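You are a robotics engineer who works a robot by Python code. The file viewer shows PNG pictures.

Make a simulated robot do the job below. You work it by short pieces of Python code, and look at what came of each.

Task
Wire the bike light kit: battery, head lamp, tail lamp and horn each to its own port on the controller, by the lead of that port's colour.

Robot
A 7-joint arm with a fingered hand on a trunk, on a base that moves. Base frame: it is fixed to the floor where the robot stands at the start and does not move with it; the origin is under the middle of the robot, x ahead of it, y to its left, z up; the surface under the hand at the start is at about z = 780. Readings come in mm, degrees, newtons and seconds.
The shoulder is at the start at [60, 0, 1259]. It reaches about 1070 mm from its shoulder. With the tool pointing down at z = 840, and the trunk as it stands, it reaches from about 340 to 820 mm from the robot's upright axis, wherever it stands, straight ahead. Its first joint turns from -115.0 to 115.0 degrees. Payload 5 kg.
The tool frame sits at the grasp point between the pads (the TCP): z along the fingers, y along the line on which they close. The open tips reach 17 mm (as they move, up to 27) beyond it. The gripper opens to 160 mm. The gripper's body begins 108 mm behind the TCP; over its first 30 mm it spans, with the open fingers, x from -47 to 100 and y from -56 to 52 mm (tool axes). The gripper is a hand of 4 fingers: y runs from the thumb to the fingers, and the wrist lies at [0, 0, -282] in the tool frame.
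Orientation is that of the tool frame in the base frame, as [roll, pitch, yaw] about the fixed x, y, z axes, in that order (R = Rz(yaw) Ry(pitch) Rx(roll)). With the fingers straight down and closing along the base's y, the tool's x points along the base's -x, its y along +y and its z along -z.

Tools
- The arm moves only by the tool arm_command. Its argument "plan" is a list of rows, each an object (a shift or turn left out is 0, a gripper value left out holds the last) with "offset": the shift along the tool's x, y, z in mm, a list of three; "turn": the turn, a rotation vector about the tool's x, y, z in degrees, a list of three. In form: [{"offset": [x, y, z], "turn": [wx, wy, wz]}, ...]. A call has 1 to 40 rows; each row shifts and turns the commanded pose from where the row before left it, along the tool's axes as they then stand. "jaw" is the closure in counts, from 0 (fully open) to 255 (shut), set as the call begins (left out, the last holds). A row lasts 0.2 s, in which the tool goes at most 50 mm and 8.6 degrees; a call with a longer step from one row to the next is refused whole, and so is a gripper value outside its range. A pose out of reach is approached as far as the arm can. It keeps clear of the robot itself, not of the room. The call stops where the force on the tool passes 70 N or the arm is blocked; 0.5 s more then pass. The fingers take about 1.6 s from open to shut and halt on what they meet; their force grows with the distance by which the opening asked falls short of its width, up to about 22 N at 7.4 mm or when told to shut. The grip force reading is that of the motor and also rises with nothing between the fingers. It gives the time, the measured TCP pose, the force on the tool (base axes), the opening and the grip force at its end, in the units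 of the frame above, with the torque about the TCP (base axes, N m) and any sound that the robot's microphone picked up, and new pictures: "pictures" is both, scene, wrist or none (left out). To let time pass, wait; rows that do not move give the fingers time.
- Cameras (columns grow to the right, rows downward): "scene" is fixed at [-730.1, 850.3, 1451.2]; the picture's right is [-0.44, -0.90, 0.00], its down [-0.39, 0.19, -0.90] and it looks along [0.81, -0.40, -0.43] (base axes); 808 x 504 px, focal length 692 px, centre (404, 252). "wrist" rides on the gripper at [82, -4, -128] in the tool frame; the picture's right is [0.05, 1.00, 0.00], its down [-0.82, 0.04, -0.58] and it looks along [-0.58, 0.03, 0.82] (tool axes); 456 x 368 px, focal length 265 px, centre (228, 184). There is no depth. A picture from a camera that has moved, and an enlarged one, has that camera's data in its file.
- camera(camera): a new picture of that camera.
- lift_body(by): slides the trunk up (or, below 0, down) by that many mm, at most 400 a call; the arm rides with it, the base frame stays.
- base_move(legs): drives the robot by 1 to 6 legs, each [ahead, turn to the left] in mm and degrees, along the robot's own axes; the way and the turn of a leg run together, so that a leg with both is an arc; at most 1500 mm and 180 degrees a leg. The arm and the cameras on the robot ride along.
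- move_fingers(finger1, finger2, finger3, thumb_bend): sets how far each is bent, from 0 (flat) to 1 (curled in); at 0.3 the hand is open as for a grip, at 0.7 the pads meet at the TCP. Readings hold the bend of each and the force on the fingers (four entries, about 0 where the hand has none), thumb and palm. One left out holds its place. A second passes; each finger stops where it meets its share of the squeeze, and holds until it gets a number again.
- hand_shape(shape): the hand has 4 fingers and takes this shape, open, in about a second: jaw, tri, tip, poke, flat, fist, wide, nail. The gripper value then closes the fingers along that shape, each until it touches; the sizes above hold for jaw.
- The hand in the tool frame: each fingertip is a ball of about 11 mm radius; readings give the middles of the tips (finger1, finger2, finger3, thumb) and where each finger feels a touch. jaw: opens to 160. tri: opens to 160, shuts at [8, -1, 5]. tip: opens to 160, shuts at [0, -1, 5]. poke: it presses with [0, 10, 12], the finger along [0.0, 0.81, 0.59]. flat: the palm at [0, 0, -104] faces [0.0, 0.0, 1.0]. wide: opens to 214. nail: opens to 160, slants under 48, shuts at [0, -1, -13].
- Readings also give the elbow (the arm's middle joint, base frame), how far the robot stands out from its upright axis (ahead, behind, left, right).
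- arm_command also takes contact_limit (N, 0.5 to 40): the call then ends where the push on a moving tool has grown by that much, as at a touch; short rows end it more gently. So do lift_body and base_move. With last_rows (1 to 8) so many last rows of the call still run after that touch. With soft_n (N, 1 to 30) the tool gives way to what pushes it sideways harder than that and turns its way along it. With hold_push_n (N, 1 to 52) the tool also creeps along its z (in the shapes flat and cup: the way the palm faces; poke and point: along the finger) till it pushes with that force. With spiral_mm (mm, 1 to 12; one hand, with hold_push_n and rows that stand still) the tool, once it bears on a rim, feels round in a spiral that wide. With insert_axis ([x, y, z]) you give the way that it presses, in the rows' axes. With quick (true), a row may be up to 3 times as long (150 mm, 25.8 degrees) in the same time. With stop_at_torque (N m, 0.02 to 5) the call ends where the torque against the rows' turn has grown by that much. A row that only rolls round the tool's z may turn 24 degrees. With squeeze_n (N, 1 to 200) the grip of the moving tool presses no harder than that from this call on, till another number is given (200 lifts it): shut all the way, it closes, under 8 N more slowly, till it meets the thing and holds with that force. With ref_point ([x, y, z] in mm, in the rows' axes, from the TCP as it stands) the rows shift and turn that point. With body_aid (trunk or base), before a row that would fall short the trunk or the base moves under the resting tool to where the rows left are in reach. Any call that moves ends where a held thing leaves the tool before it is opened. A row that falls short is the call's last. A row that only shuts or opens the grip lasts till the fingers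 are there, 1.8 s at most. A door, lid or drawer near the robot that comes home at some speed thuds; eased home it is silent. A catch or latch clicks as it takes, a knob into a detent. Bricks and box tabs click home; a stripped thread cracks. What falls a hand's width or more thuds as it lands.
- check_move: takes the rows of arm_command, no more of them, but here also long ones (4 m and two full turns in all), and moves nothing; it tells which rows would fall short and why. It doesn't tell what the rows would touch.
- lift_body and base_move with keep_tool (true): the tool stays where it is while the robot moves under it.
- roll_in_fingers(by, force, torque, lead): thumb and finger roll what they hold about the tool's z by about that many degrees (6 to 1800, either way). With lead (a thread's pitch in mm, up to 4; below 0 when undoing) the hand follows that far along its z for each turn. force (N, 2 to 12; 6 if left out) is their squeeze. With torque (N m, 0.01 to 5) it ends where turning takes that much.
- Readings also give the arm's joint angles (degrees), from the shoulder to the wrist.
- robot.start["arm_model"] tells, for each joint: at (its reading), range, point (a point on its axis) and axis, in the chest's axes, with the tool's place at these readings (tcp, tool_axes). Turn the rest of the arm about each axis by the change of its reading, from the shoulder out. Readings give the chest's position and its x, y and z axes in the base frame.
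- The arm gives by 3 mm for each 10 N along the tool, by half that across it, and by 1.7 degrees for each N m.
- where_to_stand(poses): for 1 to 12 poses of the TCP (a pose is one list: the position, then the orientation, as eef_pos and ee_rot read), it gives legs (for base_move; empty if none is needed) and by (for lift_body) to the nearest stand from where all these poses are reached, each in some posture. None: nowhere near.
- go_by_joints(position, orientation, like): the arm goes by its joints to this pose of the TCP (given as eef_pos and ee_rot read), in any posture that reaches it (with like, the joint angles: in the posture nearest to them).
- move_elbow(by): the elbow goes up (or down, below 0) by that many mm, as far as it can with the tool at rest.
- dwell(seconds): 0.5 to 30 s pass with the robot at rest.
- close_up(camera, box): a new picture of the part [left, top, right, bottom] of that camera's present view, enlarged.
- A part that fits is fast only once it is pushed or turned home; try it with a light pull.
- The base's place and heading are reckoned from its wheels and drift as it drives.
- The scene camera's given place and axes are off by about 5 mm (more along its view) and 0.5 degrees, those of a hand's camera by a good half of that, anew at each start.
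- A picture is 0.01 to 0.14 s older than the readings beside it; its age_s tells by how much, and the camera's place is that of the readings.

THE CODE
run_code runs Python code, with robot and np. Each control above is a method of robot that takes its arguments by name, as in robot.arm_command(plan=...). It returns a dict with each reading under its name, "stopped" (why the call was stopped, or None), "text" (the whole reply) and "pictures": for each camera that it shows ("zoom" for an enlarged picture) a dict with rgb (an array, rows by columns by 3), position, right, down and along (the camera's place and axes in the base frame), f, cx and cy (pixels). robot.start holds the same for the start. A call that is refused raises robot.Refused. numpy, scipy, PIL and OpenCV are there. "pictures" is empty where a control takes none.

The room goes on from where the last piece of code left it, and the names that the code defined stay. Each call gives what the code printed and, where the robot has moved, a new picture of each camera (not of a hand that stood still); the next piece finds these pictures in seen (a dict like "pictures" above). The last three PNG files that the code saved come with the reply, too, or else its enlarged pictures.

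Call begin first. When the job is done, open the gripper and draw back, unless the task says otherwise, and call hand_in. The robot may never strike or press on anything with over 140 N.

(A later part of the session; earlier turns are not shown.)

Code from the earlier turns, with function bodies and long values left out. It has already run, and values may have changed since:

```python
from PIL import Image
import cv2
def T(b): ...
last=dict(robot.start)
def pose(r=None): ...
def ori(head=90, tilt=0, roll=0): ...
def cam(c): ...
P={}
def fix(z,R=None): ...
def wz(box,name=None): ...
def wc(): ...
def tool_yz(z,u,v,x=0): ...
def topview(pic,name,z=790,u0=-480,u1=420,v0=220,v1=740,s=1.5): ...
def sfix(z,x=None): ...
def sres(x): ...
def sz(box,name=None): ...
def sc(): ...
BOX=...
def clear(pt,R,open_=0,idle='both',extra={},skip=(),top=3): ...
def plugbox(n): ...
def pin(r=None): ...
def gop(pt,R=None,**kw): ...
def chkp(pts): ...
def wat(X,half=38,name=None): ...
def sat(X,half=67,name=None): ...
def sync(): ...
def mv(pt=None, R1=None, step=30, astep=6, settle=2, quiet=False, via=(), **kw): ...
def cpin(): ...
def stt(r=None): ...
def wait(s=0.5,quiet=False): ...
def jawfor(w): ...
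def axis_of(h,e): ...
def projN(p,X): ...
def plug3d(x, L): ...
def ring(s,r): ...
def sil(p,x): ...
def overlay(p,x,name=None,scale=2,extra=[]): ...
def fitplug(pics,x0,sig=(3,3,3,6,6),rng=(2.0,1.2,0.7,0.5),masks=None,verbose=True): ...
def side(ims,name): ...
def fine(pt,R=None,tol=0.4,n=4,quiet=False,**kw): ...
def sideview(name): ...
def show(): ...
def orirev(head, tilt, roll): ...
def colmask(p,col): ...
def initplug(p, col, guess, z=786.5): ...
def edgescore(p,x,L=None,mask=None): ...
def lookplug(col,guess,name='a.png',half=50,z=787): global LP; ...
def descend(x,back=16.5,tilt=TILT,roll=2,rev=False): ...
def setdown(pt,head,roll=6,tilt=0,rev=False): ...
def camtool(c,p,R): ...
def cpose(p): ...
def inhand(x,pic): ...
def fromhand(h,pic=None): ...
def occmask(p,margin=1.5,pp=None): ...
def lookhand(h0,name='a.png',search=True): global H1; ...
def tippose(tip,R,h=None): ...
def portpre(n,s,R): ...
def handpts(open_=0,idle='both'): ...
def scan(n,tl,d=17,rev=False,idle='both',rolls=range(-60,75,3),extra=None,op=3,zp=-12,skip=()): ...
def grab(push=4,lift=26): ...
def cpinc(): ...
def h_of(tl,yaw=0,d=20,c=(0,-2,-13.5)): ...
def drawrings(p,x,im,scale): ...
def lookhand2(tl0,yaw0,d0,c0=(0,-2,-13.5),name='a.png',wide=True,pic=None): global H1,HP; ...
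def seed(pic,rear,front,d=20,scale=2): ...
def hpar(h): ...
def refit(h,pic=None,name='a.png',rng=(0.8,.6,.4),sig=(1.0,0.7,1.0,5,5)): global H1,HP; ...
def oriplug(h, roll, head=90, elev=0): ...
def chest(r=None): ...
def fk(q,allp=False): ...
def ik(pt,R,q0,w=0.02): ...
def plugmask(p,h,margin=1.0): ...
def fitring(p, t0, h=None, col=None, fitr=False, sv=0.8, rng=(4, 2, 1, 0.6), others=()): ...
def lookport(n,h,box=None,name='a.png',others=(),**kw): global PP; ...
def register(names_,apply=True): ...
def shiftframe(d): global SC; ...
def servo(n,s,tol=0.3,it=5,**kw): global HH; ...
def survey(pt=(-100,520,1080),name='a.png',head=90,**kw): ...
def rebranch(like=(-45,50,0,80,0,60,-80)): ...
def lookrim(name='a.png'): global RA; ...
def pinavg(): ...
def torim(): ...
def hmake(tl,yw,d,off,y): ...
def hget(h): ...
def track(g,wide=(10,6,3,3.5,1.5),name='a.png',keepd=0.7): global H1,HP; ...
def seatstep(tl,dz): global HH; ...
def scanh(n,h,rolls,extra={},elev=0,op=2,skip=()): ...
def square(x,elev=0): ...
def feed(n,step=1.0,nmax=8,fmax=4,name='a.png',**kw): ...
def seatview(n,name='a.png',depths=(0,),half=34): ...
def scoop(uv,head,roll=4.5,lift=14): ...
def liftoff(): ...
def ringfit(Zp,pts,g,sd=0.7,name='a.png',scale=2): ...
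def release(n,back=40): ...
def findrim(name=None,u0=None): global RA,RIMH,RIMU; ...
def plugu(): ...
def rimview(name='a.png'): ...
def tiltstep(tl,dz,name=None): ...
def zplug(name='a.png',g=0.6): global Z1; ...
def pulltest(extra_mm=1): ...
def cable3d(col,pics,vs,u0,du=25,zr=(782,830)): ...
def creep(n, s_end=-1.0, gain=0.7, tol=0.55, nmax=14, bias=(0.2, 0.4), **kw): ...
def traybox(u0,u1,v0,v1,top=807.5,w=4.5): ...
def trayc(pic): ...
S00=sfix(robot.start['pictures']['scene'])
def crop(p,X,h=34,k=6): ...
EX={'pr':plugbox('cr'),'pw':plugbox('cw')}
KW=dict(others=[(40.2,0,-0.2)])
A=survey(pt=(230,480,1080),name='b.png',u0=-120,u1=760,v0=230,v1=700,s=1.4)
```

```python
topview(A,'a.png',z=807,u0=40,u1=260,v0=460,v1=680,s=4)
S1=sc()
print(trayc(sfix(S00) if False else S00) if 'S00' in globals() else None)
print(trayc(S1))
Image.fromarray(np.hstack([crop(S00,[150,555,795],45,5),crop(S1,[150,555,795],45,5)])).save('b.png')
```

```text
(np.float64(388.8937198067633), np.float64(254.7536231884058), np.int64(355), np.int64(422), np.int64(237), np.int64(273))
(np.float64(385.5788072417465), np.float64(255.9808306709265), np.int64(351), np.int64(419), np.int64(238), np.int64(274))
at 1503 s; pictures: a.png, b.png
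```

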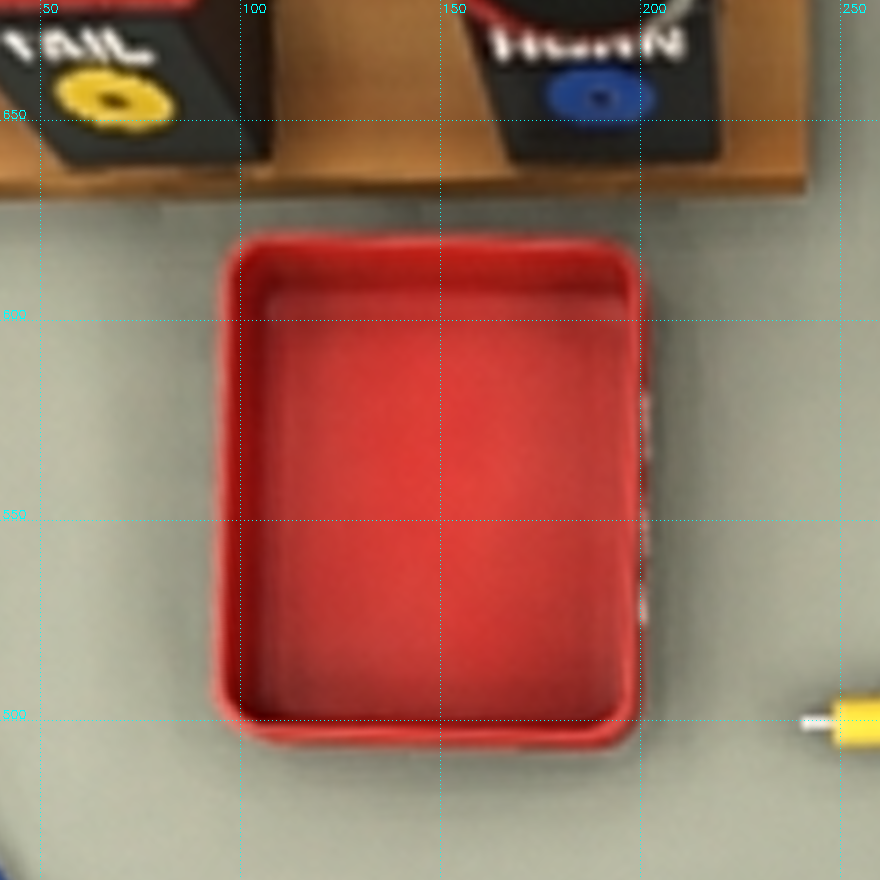

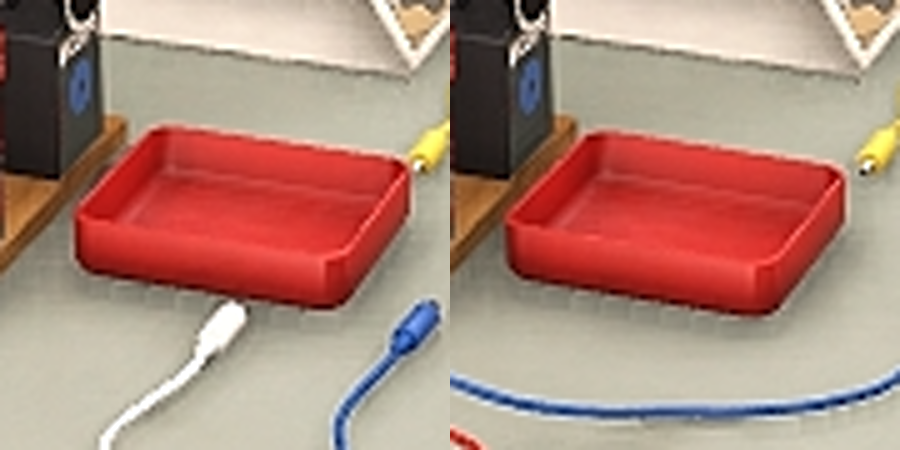

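```python
def best(n,extra,tilts=(38,42,46,50),rolls=(25,28,31,34,37,40,43,46),op=2,d=19.5):
    for tl in tilts:
        h=hmake(tl,0,d,-1,-0.5);o=[]
        for rl in rolls:
            R=oriplug(h,rl);pt=T(P[n])-T(R@h[0])
            c=clear(pt,R,op,'both',extra=extra,top=2,skip=('tray',));o.append((c[0][0],rl,c))
        o.sort(reverse=True);print(n,tl,o[0][1],o[0][2],'|',o[1][1],o[1][0],'|',o[2][1],o[2][0])
for dv in (0,-20,-35):
    tb=traybox(94,201,493+dv,621+dv);print('dv',dv)
    best('db',{**tb,'py':plugbox('dy')});best('dy',{**tb,'pb':plugbox('db')})
```

```text
dv 0
db 38 43 [(1.0, 'horn2', 'f3'), (1.7, 'horn1', 'f3')] | 46 -0.8 | 40 -2.0
db 42 43 [(2.5, 'tb', 'th'), (2.5, 'tr', 'th')] | 46 0.9 | 40 -0.1
db 46 43 [(2.4, 'tb', 'th'), (2.4, 'tr', 'th')] | 40 1.9 | 46 1.5
db 50 40 [(3.3, 'tb', 'th'), (3.3, 'tr', 'th')] | 43 2.4 | 46 1.4
dy 38 28 [(-4.8, 'tb', 'th'), (-1.9, 'ctl', 'f3')] | 25 -6.2 | 31 -7.0
dy 42 25 [(-4.1, 'ctl', 'f3'), (-2.9, 'tb', 'th')] | 28 -5.1 | 31 -7.2
dy 46 25 [(-3.2, 'tb', 'th'), (-1.9, 'ctl', 'f3')] | 28 -5.4 | 31 -7.5
dy 50 25 [(-3.6, 'tb', 'th'), (0.1, 'ctl', 'f3')] | 28 -5.7 | 31 -7.7
dv -20
db 38 43 [(1.0, 'horn2', 'f3'), (1.7, 'horn1', 'f3')] | 46 -0.8 | 40 -2.0
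db 42 43 [(2.8, 'horn2', 'f3'), (3.2, 'horn1', 'f3')] | 46 0.9 | 40 -0.1
db 46 43 [(4.4, 'horn2', 'f3'), (4.6, 'horn1', 'f3')] | 46 2.7 | 40 1.9
db 50 43 [(5.8, 'horn1', 'f3'), (6.4, 'horn2', 'f3')] | 46 4.0 | 40 3.9
dy 38 31 [(-1.7, 'tb', 'th'), (2.4, 'ctl', 'f3')] | 28 -1.9 | 34 -4.6
dy 42 28 [(-0.3, 'tb', 'th'), (0.2, 'ctl', 'f3')] | 31 -3.0 | 25 -4.1
dy 46 28 [(-1.5, 'tb', 'th'), (2.3, 'ctl', 'f3')] | 25 -1.9 | 31 -4.2
dy 50 25 [(-0.1, 'tb', 'th'), (0.1, 'ctl', 'f3')] | 28 -2.7 | 31 -5.4
dv -35
db 38 43 [(1.0, 'horn2', 'f3'), (1.7, 'horn1', 'f3')] | 46 -0.8 | 40 -2.0
db 42 43 [(2.8, 'horn2', 'f3'), (3.2, 'horn1', 'f3')] | 46 0.9 | 40 -0.1
db 46 43 [(4.4, 'horn2', 'f3'), (4.6, 'horn1', 'f3')] | 46 2.7 | 40 1.9
db 50 43 [(5.8, 'horn1', 'f3'), (6.4, 'horn2', 'f3')] | 46 4.0 | 40 3.9
dy 38 31 [(2.4, 'ctl', 'f3'), (3.8, 'tail', 'f3')] | 34 0.7 | 28 -1.9
dy 42 31 [(1.9, 'tb', 'th'), (4.4, 'ctl', 'f3')] | 28 0.2 | 34 -1.8
dy 46 28 [(2.3, 'ctl', 'f3'), (3.3, 'tb', 'th')] | 31 -0.5 | 25 -1.9
dy 50 28 [(1.0, 'tb', 'th'), (4.3, 'ctl', 'f3')] | 25 0.1 | 31 -2.7
at 1503 s; pictures: none, as the robot has not moved
```

```python
tb=traybox(104,211,451,579)
best('db',{**tb,'py':plugbox('dy')},tilts=(42,44,46,48));best('dy',{**tb,'pb':plugbox('db')},tilts=(38,40,42,44),rolls=(28,30,32,34,36))
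best('cy',{**tb,'pb':plugbox('cb'),'pr':plugbox('cr'),'py':plugbox('dy')},tilts=(38,42),rolls=(28,31,34,37,40))
for tl in (42,46): print('seat',tl,clear([106,540,816],ori(90,tl,7),2,'both',skip=('tray',),top=4))
PIN=np.array([-0.5,-1.5,-13.5])
R=ori(180,0,10)
for pt in ([148,497,805],[158,440,805]): print(clear(np.array(pt),R,12,'rel',skip=('tray',),top=5))
print(chkp([([148,497,900],R),([148,497,805],R),([158,440,805],R)])['text'][:10])
```

```text
db 42 43 [(2.8, 'horn2', 'f3'), (3.2, 'horn1', 'f3')] | 46 0.9 | 40 -0.1
db 44 43 [(3.6, 'horn2', 'f3'), (4.1, 'horn1', 'f3')] | 46 1.8 | 40 0.8
db 46 43 [(4.4, 'horn2', 'f3'), (4.6, 'horn1', 'f3')] | 46 2.7 | 40 1.9
db 48 43 [(5.2, 'horn1', 'f3'), (5.4, 'horn2', 'f3')] | 46 3.3 | 40 2.9
dy 38 32 [(3.3, 'tail', 'f3'), (3.8, 'ctl', 'f3')] | 34 2.6 | 36 2.0
dy 40 32 [(4.1, 'tail', 'f3'), (4.8, 'ctl', 'f3')] | 34 3.5 | 30 2.0
dy 42 32 [(4.2, 'tb', 'th'), (5.0, 'tail', 'f3')] | 30 3.0 | 34 2.3
dy 44 30 [(4.1, 'ctl', 'f3'), (4.9, 'tb', 'th')] | 32 2.8 | 28 1.3
cy 38 37 [(7.0, 'pb', 'f2'), (8.1, 'board', 'th')] | 40 6.9 | 34 5.5
cy 42 40 [(7.0, 'board', 'th'), (8.1, 'ctl', 'f2')] | 37 6.9 | 34 5.4
seat 42 [(13.3, 'table', 'f1'), (25.0, 'disck', 'cam'), (32.0, 'table', 'th'), (36.0, 'table', 'f2')]
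seat 46 [(12.1, 'table', 'f1'), (14.3, 'disck', 'cam'), (30.3, 'disc', 'cam'), (31.3, 'table', 'th')]
[(21.8, 'disck', 'f3'), (21.8, 'table', 'th'), (30.7, 'table', 'f2'), (37.8, 'disc', 'f3'), (46.6, 'hornb', 'th')]
[(21.8, 'table', 'th'), (22.8, 'disc', 'f2'), (30.5, 'disck', 'f2'), (30.7, 'table', 'f2'), (39.1, 'disck', 'f3')]
6 every row is in reach

every row
at 1503 s; pictures: scene, wrist
```

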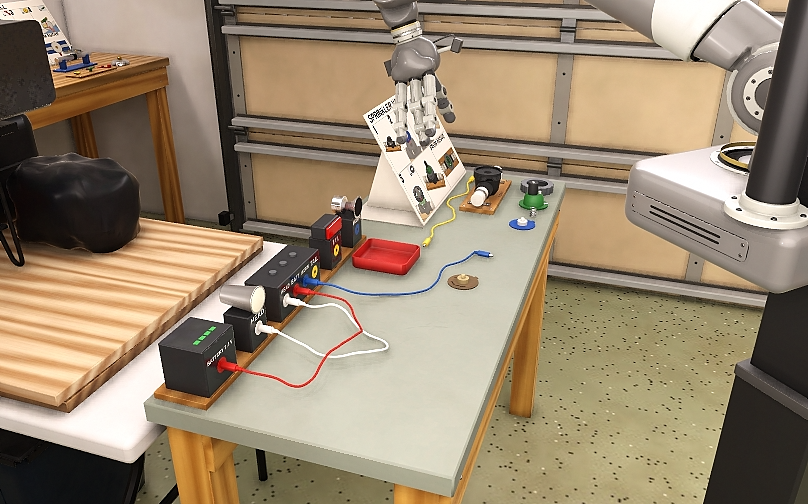

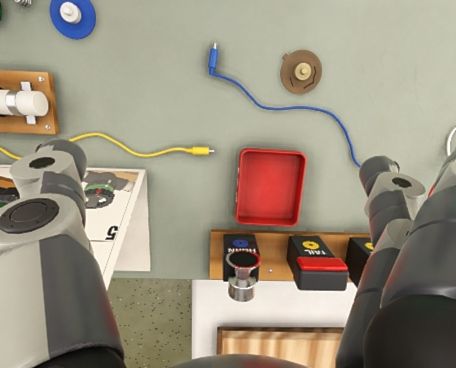

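```python
R=ori(180,0,10)
mv([162,495,960],R,jaw=jawfor(24),step=30,astep=6,quiet=True);sync()
mv([162,495,835],R,step=20,quiet=True);show()
e=np.array([162,495])-pin()[:2]
mv(cpin()+[e[0],e[1],805-pin()[2]],step=4,contact_limit=2.5)
z=sat([160,480,800],70);Image.fromarray(z['rgb']).save('a.png')
```

```text
nail [[29.7, 125.0, -14.5], [-0.1, 22.1, -12.2], [-31.1, 124.6, -15.5], [-0.2, -24.3, -13.4]] w 23.3 gf 0.0 [0.0, 0.0, 0.1, 0.0, 0.0, 0.0] None
t 1510.9 pin [161.43 494.45 804.34] err [1.61 1.43 0.38] [0.1  0.   0.16] F [ 0.   -0.42 -0.9 ] w 23.3 gf 0.1 ff [0.1, 0.0, 0.0, 0.0, 0.0, 0.0]
at 1511 s; pictures: scene, wrist, a.png
```

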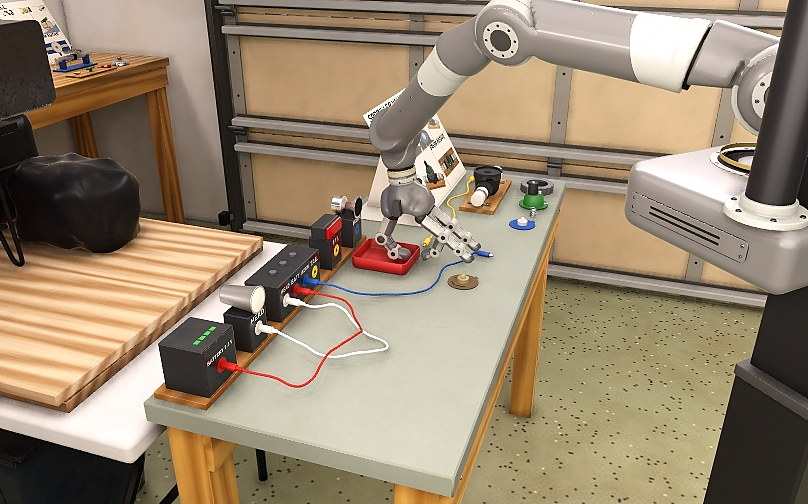

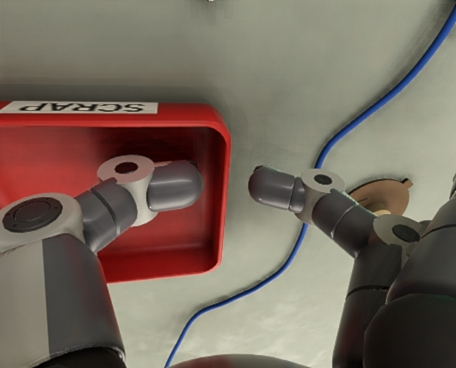

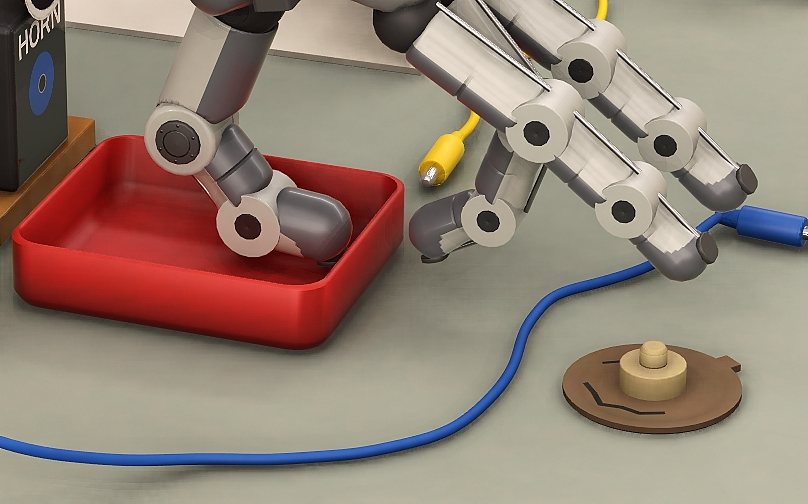

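```python
mv(cpin()+[0,-9,-1],step=3,contact_limit=4,quiet=True)
mv(cpin()+[5,-21,0],step=3,contact_limit=5)
A=wc();topview(A,'a.png',z=807,u0=60,u1=260,v0=420,v1=600,s=4)
```

```text
t 1514.7 pin [164.98 462.88 802.44] err [ 0.15 -0.14 -0.52] [0.1  0.   0.16] F [0.28 0.14 0.4 ] w 23.3 gf 0.2 ff [0.1, 0.1, 0.0, 0.1, 0.1, 0.1]
at 1515 s; pictures: scene, wrist, a.png
```

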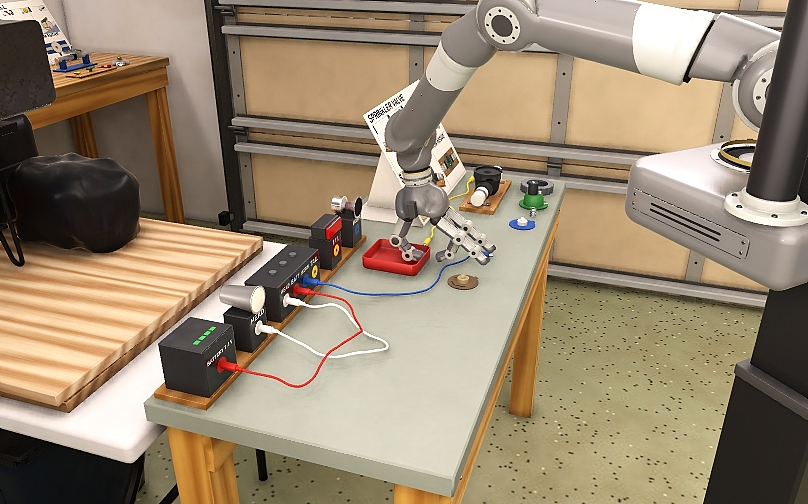

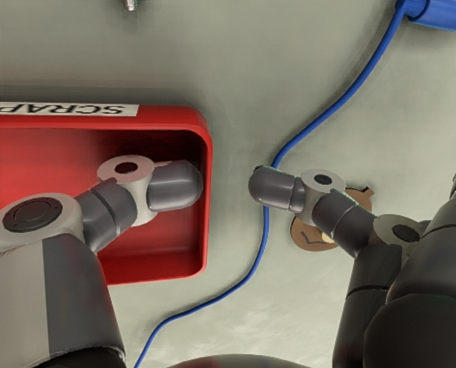

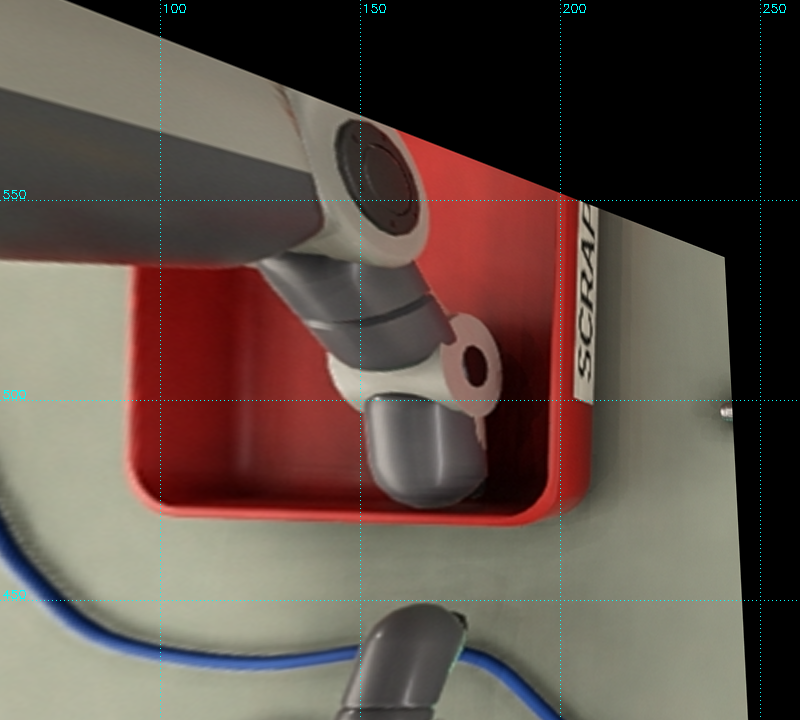

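```python
mv(cpin()+[0,3,0],step=3,quiet=True)
mv(cpin()+[-24,0,0],step=6,contact_limit=4,quiet=True)
mv(cpin()+[0,-22,0],step=3,contact_limit=5)
mv(cpin()+[0,6,0],step=3,quiet=True)
mv(cpin()+[0,0,45],step=10,quiet=True)
mv([75,515,850],ori(180,0,8),step=20,quiet=True)
z=sat([130,500,800],80);Image.fromarray(z['rgb']).save('b.png')
A=wc();topview(A,'a.png',z=807,u0=20,u1=220,v0=400,v1=600,s=4)
for pt in ([72,515,802],[95,515,802]): print(clear(np.array(pt),ori(180,0,8),12,'rel',skip=('tray',),top=5))
```

```text
t 1519.1 pin [143.55 444.95 803.84] err [2.72 0.93 0.88] [0.1  0.   0.16] F [-0.08  0.64 -0.1 ] w 23.3 gf 0.2 ff [0.0, 0.0, 0.1, 0.2, 0.1, 0.0]  
[(15.4, 'disck', 'f1'), (19.8, 'table', 'th'), (26.4, 'tail', 'th'), (26.9, 'table', 'f2'), (30.6, 'disc', 'f1')]
[(15.4, 'disck', 'f1'), (19.8, 'table', 'th'), (26.4, 'tail', 'th'), (26.9, 'table', 'f2'), (30.6, 'disc', 'f1')]
at 1523 s; pictures: scene, wrist, b.png, a.png
```

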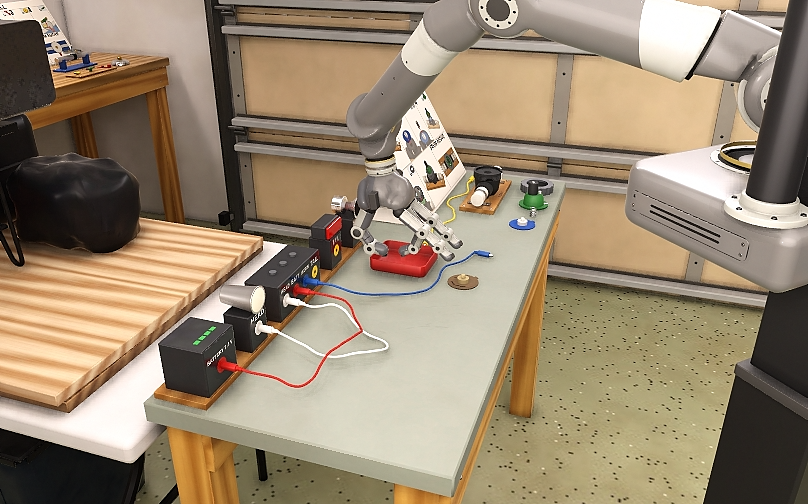

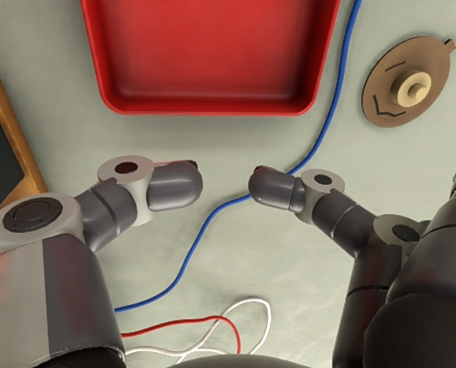

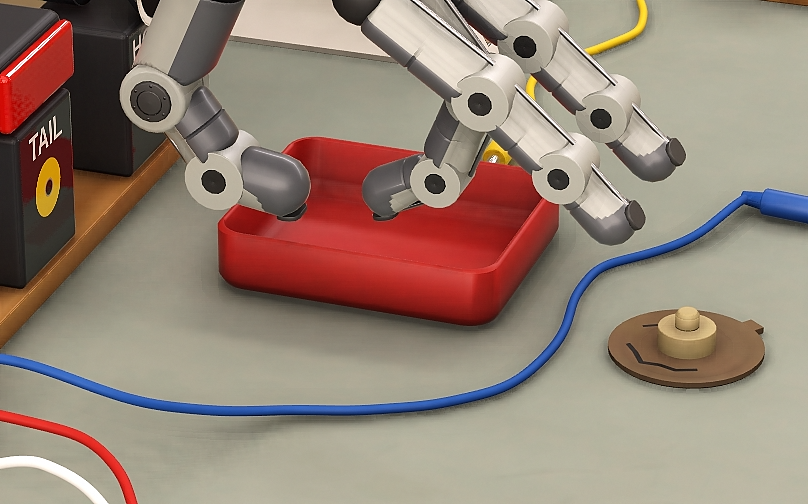

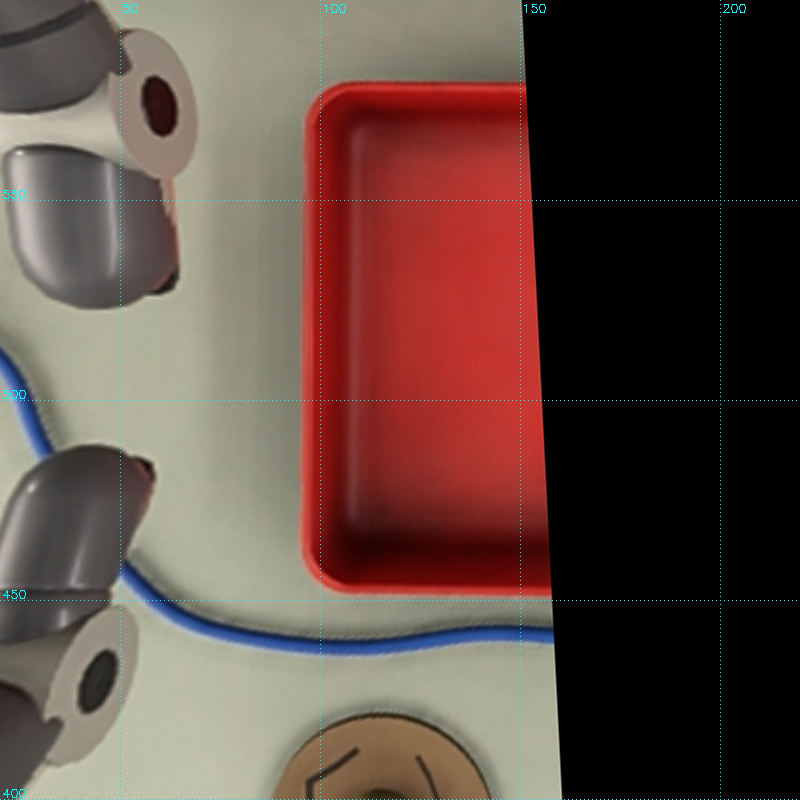

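```python
mv([72,515,800],ori(180,0,7),step=8,contact_limit=3)
e=93.5-pin()[0]
mv(cpin()+[e,0,0],step=2.5,contact_limit=4)
mv(cpin()+[-8,0,0],step=4,quiet=True)
mv(cpin()+[0,0,60],step=15,quiet=True)
A=wc();topview(A,'a.png',z=807,u0=20,u1=220,v0=400,v1=600,s=4)
PIN=np.array([0,-1.5,-7.])
R0=ori(90,0,0.5);R1=ori(0,0,0.5);R2=ori(-94,0,0.5)
r=chkp([([120,480,930],ori(180,0,5)),([180,450,930],R0),([230,400,930],R1),([246,372,930],R2),([246,372,790],R2)])
```

```text
t 1525.8 pin [ 74.14 516.19 801.32] err [2.13 1.19 1.32] [-0.   -0.   -0.04] F [-0.28 -0.43  0.7 ] w 23.3 gf 0.0 ff [0.0, 0.0, 0.0, 0.0, 0.0, 0.0]  
t 1528.0 pin [ 93.66 515.84 799.32] err [ 2.29  0.84 -0.68] [-0.   -0.   -0.04] F [ 0.22 -0.63  0.8 ] w 23.3 gf 0.0 ff [0.0, 0.0, 0.0, 0.1, 0.1, 0.0]  
15 would fall short: row 12, 13, 14, 15 (row 12: joint 7 at its end (1 is at the shoulder); short by 7.0 mm and 20.0 degrees; another posture of the arm reaches the last pose; with body_aid the robot looks for a place from which the rows are in reach)
at 1530 s; pictures: scene, wrist, a.png
```

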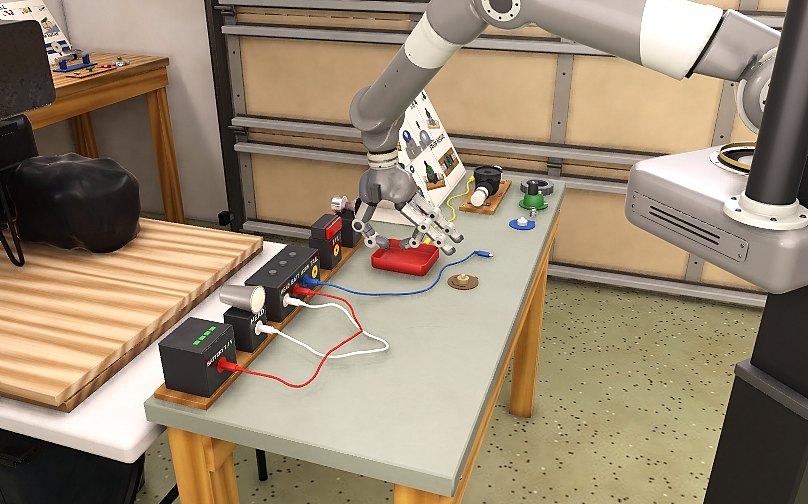

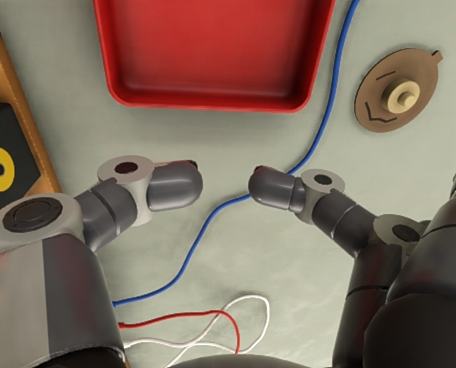

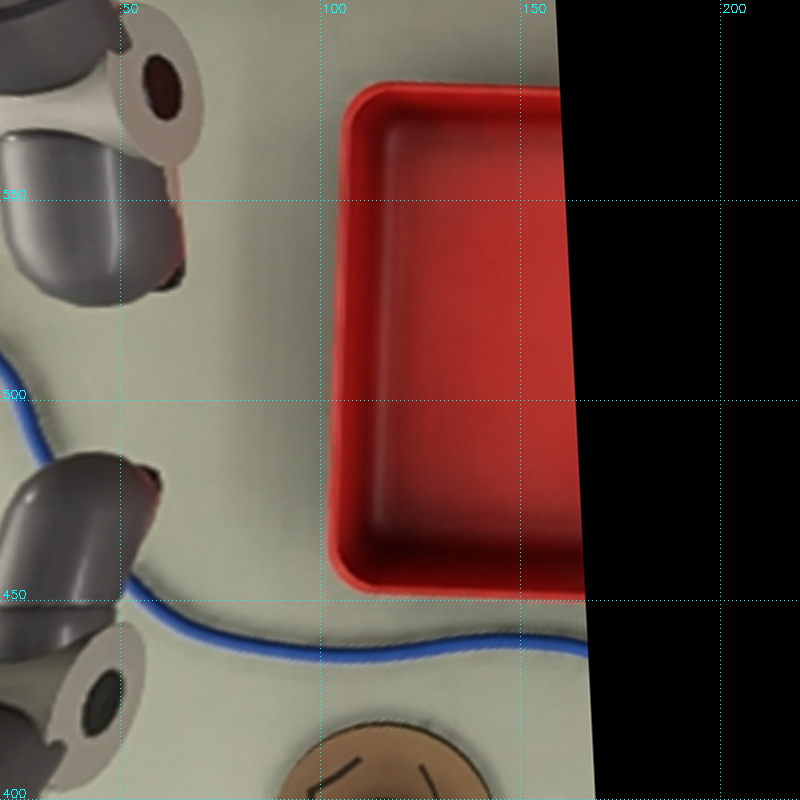

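```python
print([l for l in last['text'].split('\n') if 'joint' in l or 'robot x' in l or 'chest pos' in l or 'elbow' in l])
r=chkp([([120,480,930],ori(180,0,5)),([246,372,930],ori(220,0,0.5)),([246,372,930],ori(266,0,0.5)),([246,372,790],ori(266,0,0.5))])
for hd in (-60,-70,-80,-94):
    r=chkp([([120,480,930],ori(180,0,5)),([180,450,930],R0),([230,400,880],R1),([246,372,840],ori(hd,0,0.5)),([246,372,790],ori(hd,0,0.5))])
print([(j['at'],j['range']) for j in robot.start['arm_model']['joints']] if 'joints' in robot.start['arm_model'] else robot.start['arm_model'])
```

```text
['joint angles: [-41.7, 67.8, -22.6, 70.9, -138.9, -61.8, -12.6]', 'elbow: [148.5, 238.3, 1370.7]', "joints allow a turn about the tool's z of: [190.0, -170.0]", 'robot x, y, heading: [-197.7, 2.1, 0.1]', 'chest position: [-196.8, 3.1, 1258.4]']
7 every row is in reach

13 would fall short: row 13 (row 13: joint 7 at its end (1 is at the shoulder); short by 39.0 mm and 1.0 degrees; another posture of the arm reaches the last pose; with body_aid the robot looks for a place from which the rows are in reach)

13 would fall short: row 12, 13 (row 12: joint 7 at its end (1 is at the shoulder); short by 10.0 mm and 14.0 degrees; another posture of the arm reaches the last pose; with body_aid the robot looks for a place from which the rows are in reach)

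14 would fall short: row 12, 13, 14 (row 12: joint 7 at its end (1 is at the shoulder); short by 3.0 mm and 5.0 degrees; another posture of the arm reaches the last pose; with body_aid the robot looks for a place from which the rows are in reach)

14 would fall short: row 12, 13, 14 (row 12: joint 7 at its end (1 is at the shoulder); short by 8.0 mm and 15.0 degrees; another posture of the arm reaches the last pose; with body_aid the robot looks for a place from which the rows are in reach)

{'at': [-5.01, 19.58, -20.35, 115.26, -5.2, 54.42, -125.03], 'range': [[-112.0, 112.0], [-18.0, 155.0], [-147.0, 147.0], [2.0, 147.0], [-164.0, 164.0], [-164.0, 164.0], [-172.0, 172.0]], 'point': [[59.9, -0.1, -99.9], [59.9, -0.1, 0.1], [98.7, 3.3, 109.4], [225.1, 0.6, 352.2], [338.0, -35.1, 294.2], [520.0, -103.5, 110.7], [520.1, -103.5, 40.7]], 'axis': [[0.0, 0.0, -1.0], [-0.0874, 0.9962, 0.0], [0.3339, 0.0293, 0.9422], [0.2444, 0.9627, -0.1165], [0.6808, -0.2559, -0.6863], [0.4971, 0.7091, -0.5001], [0.0002, 0.0, -1.0]], 'slides': [False, False, False, False, False, False, False], 'tcp': [520.1, -103.5, -171.0], 'tool_axes': [[-1.0, 0.0, -0.0002], [0.0, 1.0, 0.0], [0.0002, 0.0, -1.0]]}
at 1530 s; pictures: scene, wrist
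```

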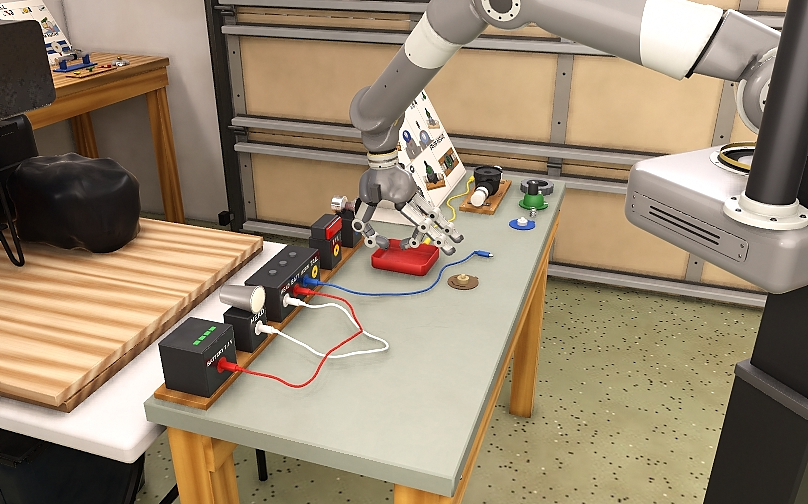

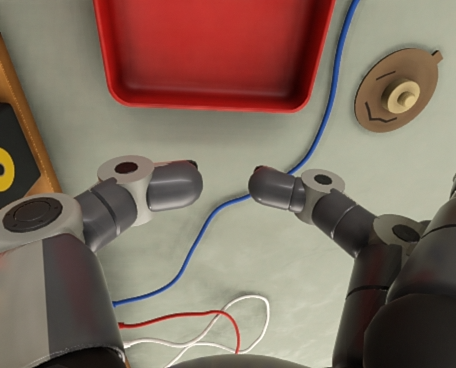

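```python
mv([60,440,1040],ori(90,0,0),via=[([70,480,940],None)],step=30,astep=6,quiet=True);sync()
print(last['joint angles'])
rebranch()
print(pin())
r=chkp([([180,420,960],R1),([246,372,900],R2),([246,372,790],R2)])
```

```text
[-60.9, 42.5, -44.6, 100.0, -126.8, -62.0, 63.3]
[ -27.84   33.78   -0.01  100.    -14.06   53.8  -120.91] 0.003936971402631899
[-28.0, 33.7, 0.0, 100.3, -14.1, 53.5, -120.8] None
[  61.84  439.48 1039.2 ]
9 every row is in reach
at 1542 s; pictures: scene, wrist
```

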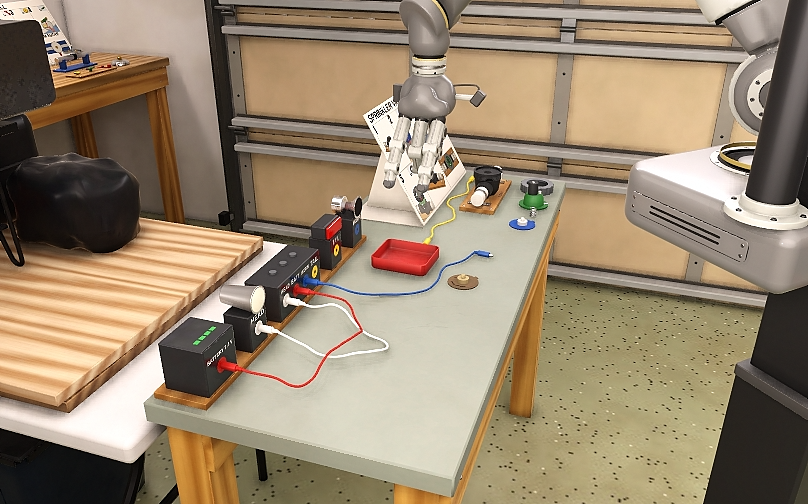

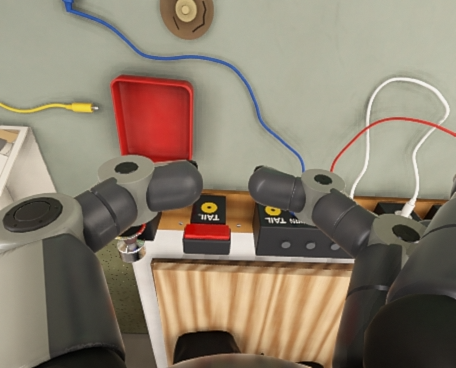

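```python
BOX['tray']=[101,213,449,581,780,808]
mv([246,372,900],R2,via=[([180,420,960],R1)],step=30,astep=7,quiet=True);sync()
mv([246,372,836],R2,step=15,quiet=True);wait(0.5,True)
x=lookplug('b',[246,362,266]);print(x)
h=hmake(45,0,19.5,-1,-0.5);Rdb=oriplug(h,43)
r=chkp([([246,372,840],R2),([215,420,850],R1),([107,540,850],ori(88,2,0)),([107,540,810],ori(88,46,7)),([150,540,880],ori(88,46,7)),([194,570,840],Rdb),([194,622,831],Rdb)])
```

```text
init [245.67 345.87 787.   264.     0.  ] (np.float64(4.826355557998308), array([245.72, 346.37, 787.  , 264.  ,   0.  ]))
fit [245.59 346.55 786.97 263.32  -1.29] med resid mm [0.08]
[245.59 346.55 786.97 263.32  -1.29]
15 every row is in reach
at 1550 s; pictures: scene, wrist, a.png
```

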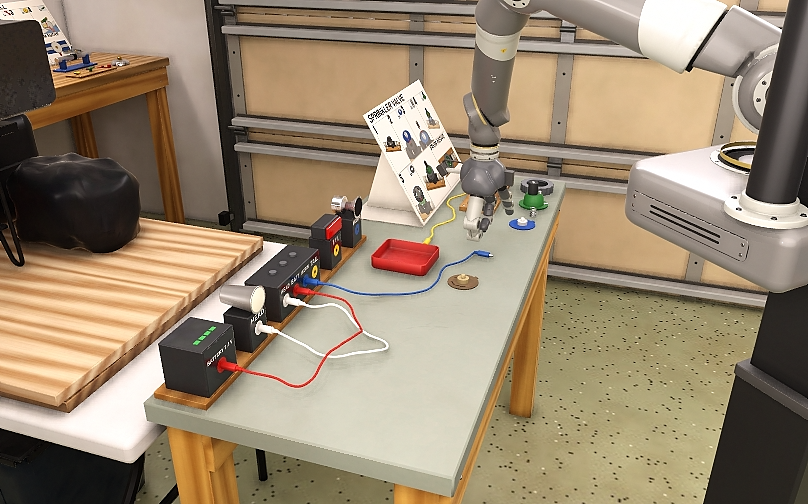

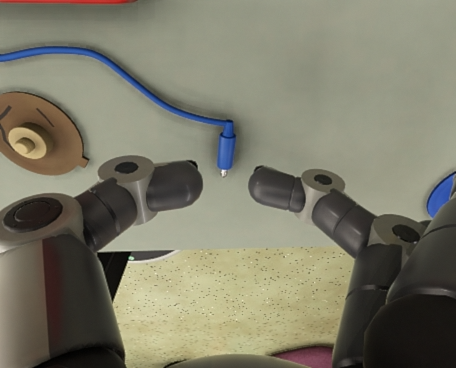

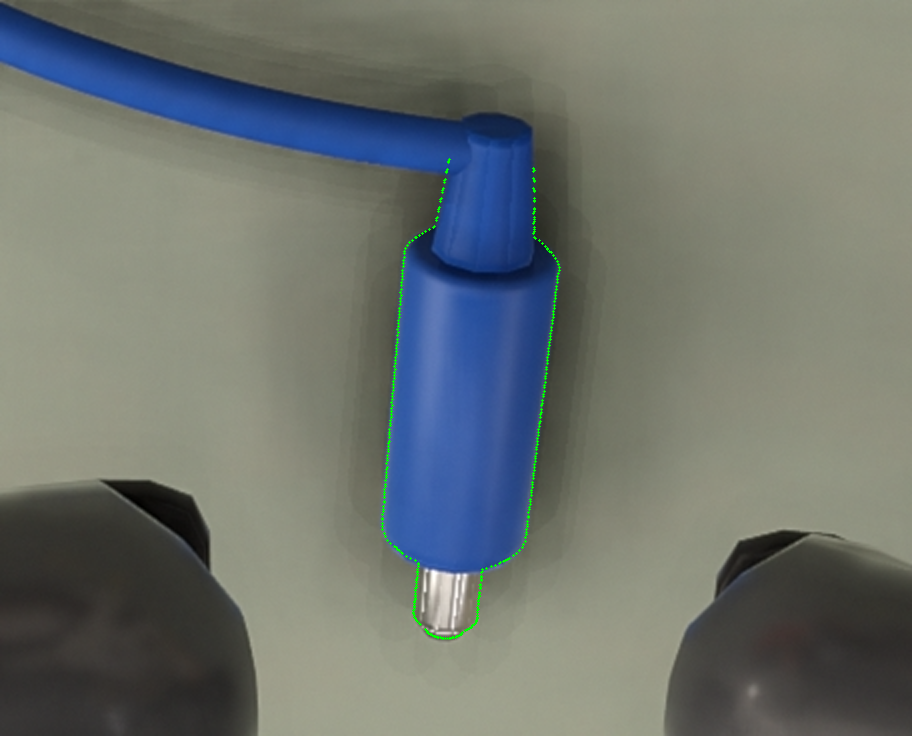

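```python
descend(x,back=17.0,tilt=0,roll=0.5)
z=wz([165,110,285,215]);Image.fromarray(cv2.resize(z['rgb'],None,fx=2,fy=2)).save('a.png')
```

```text
t 1555.2 pin [248.57 365.58 786.29] err [0. 0. 0.] [0. 0. 0.] F [-0.57  0.7   0.9 ] w 23.7 gf 0.0 ff [0.0, 0.1, 0.0, 0.1, 1.2, 0.0] STOP: stopped in row 9: the force on the tool changed by as much as was asked; the commanded pose now lies on the row's line, as far along as the tool got {'touch': [None, None, None, [0.1, -24.0, -1.1]]}
off target [0.95 2.16]
nail [[29.7, 125.0, -14.5], [-0.1, 22.1, -12.2], [-31.1, 124.6, -15.5], [0.4, -24.4, -14.2]] w 23.7 gf 0.0 [0.0, 0.1, 0.0, 0.1, 1.2, 0.0] [None, None, None, [0.1, -24.0, -1.1]]
at 1555 s; pictures: scene, wrist, a.png
```

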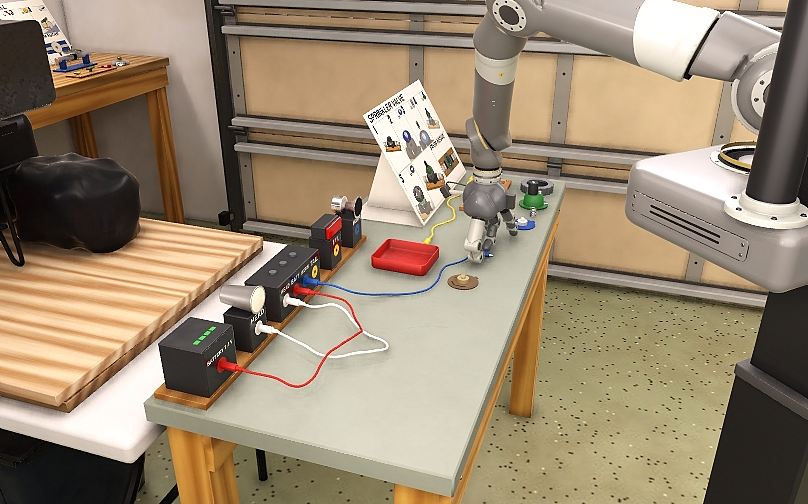

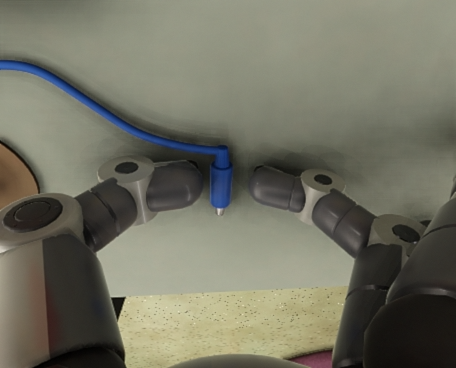

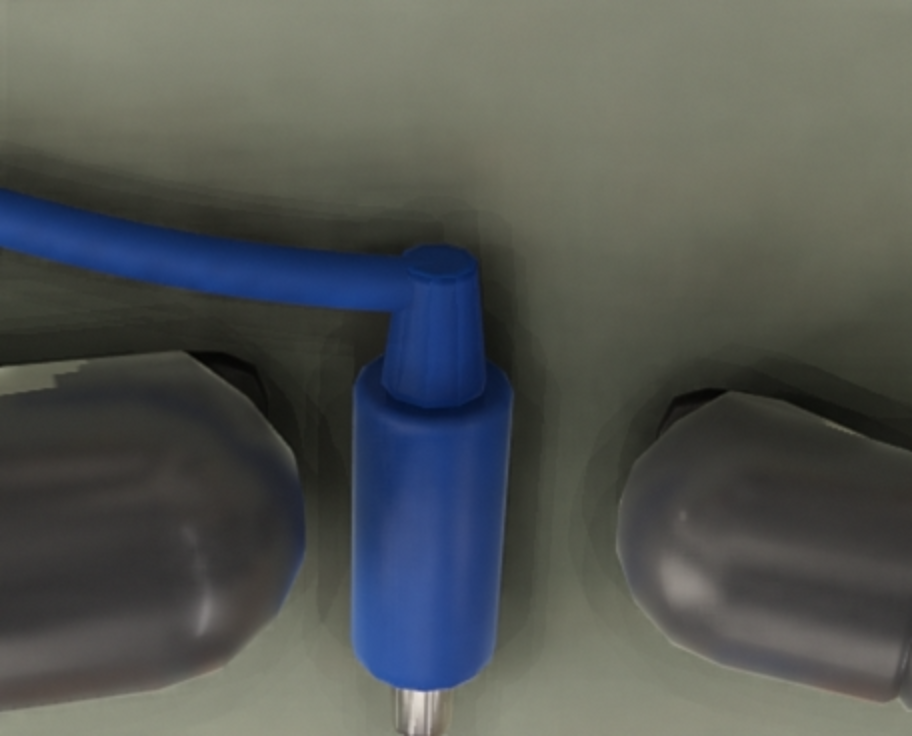

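```python
mv(cpin()+[-0.8,-1.8,1.0],step=1,quiet=True);print(pin())
grab(lift=45)
COL='b'
HH=lookhand((np.array([-18,-1,-7.]),np.array([-1,0,0.])),name=None)
HH=track(hget(HH),wide=(4,3,1.5,1.5,1))
```

```text
[246.91 362.03 786.19]
nail [[29.7, 125.0, -14.5], [-0.1, 22.1, -12.2], [-31.1, 124.6, -15.5], [-0.2, -23.9, -14.1]] w 24.0 gf 0.0 [0.0, 1.1, 0.0, 0.0, 2.5, 0.0] [None, [1.9, 17.7, -1.1], None, [0.5, -24.5, -1.6]]
nail [[30.5, 111.7, -5.8], [-0.7, 11.4, -12.4], [-29.2, 112.2, -6.5], [0.1, -17.5, -13.7]] w 5.7 gf 5.6 [3.8, 3.7, 3.8, 0.0, 4.2, 0.1] [[30.3, 113.0, 1.3], [-0.3, 4.1, -9.7], [-29.6, 112.5, 3.3], [0.6, -8.0, -9.1]]
nail [[30.1, 99.7, 1.8], [-0.7, 11.4, -12.4], [-30.3, 100.0, 2.0], [0.1, -17.5, -13.7]] w 5.6 gf 5.2 [0.0, 3.7, 0.0, 0.0, 3.8, 0.0] [None, [0.6, 4.7, -9.8], None, [0.3, -7.6, -10.3]]
in hand [-17.22  -0.43  -7.41] tip [-26.72  -0.24  -7.43] tilt -0.1 yaw 1.1
   tilt -0.4 yaw 1.1 d 16.3 off -6.7 y -0.8 tip [-26.89  -0.24  -7.26]
at 1564 s; pictures: scene, wrist, a.png
```

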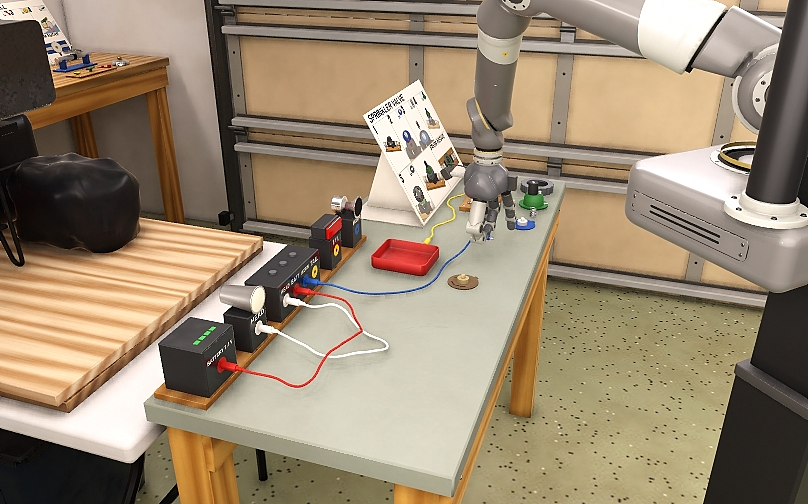

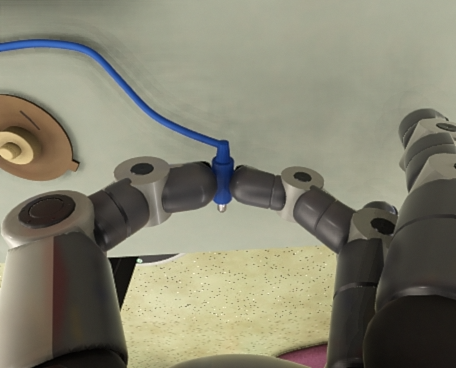

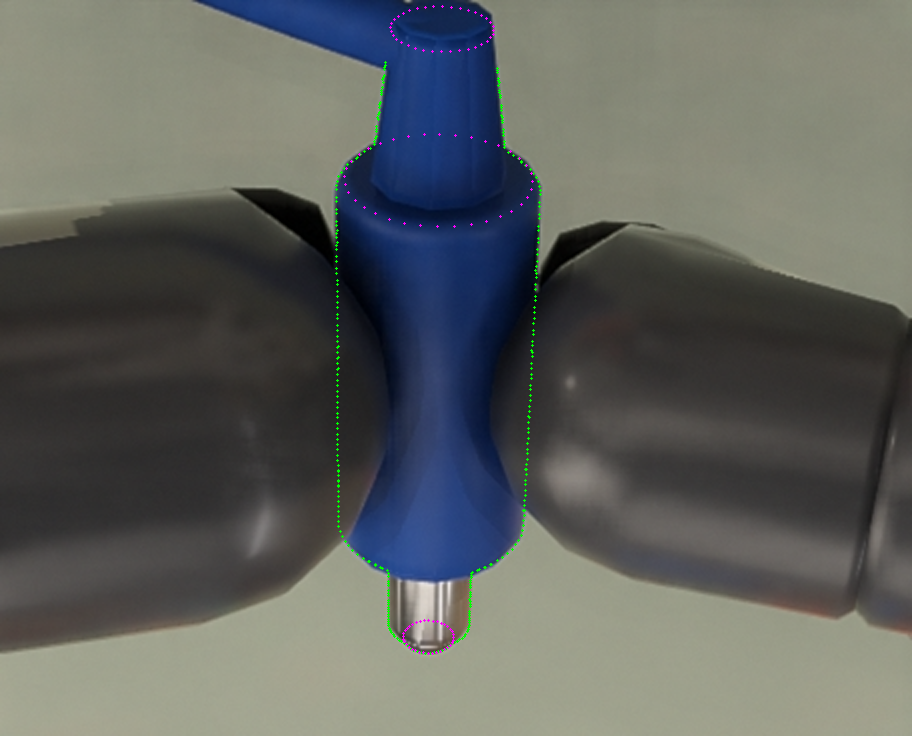

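```python
tb=traybox(104,211,451,579)
best('db',tb,tilts=(42,44,46,48),rolls=(39,41,43,45,47),d=16.5)
RIMH=88.2;RIMU=107.2
Rs=ori(RIMH,2,0)
for pt,R_ in [([235,400,850],ori(-45,0,0)),([200,440,850],R1),([150,490,850],ori(45,0,0)),([107,538,840],Rs),([107,538,813],Rs)]:
    print(pt,clear(np.array(pt),R_,2,'both',top=3))
```

```text
db 42 41 [(1.3, 'tail', 'f3'), (1.8, 'horn2', 'f3')] | 43 0.9 | 45 -0.5
db 44 41 [(2.4, 'tail', 'f3'), (2.9, 'horn2', 'f3')] | 43 1.7 | 45 0.2
db 46 41 [(3.4, 'tail', 'f3'), (3.7, 'horn1', 'f3')] | 43 2.4 | 45 1.1
db 48 41 [(4.4, 'horn1', 'f3'), (4.5, 'tail', 'f3')] | 43 3.2 | 45 2.0
[235, 400, 850] [(54.5, 'table', 'f1'), (54.5, 'table', 'f3'), (55.6, 'card2', 'f1')]
[200, 440, 850] [(27.3, 'tray', 'f1'), (30.9, 'tray', 'f3'), (43.6, 'tray', 'f2')]
[150, 490, 850] [(26.5, 'tray', 'f3'), (28.8, 'tail', 'f3'), (43.4, 'tray', 'f1')]
[107, 538, 840] [(34.0, 'tray', 'th'), (34.4, 'tray', 'f2'), (43.5, 'table', 'f1')]
[107, 538, 813] [(7.0, 'tray', 'th'), (8.7, 'tray', 'f2'), (16.5, 'table', 'f1')]
at 1564 s; pictures: none, as the robot has not moved
```

```python
mv([RIMU,536,835],Rs,via=[([235,400,850],ori(-45,0,0)),([200,440,850],R1),([150,485,850],ori(45,0,0)),([RIMU,530,848],Rs)],step=20,astep=7);show()
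sync()
HH=track(hget(HH),wide=(4,3,1.5,1.5,1),name='b.png')
d_=findrim('c.png')
rimview('a.png')
```

```text
t 1570.5 pin [107.52 534.39 835.09] err [ 0.29 -1.59  0.1 ] [ 0.11  0.3  -0.03] F [0.48 1.21 0.  ] w 5.6 gf 5.0 ff [0.0, 3.7, 0.0, 0.1, 3.7, 0.0]  {'touch': [None, [0.1, 4.2, -9.7], None, [0.1, -6.9, -9.8]]}
nail [[30.1, 99.7, 1.8], [-0.7, 11.4, -12.4], [-30.3, 100.0, 2.0], [0.1, -17.5, -13.7]] w 5.6 gf 5.0 [0.0, 3.7, 0.0, 0.1, 3.7, 0.0] [None, [0.1, 4.2, -9.7], None, [0.1, -6.9, -9.8]]
   tilt 0.3 yaw 1.0 d 16.2 off -6.4 y -0.8 tip [-26.64  -0.3   -7.28]
rim u 107.2 head 88.2 n 2 plug u 107.3
plug u [107.35 535.06 834.6 ]
at 1571 s; pictures: scene, wrist, b.png, c.png, a.png
```

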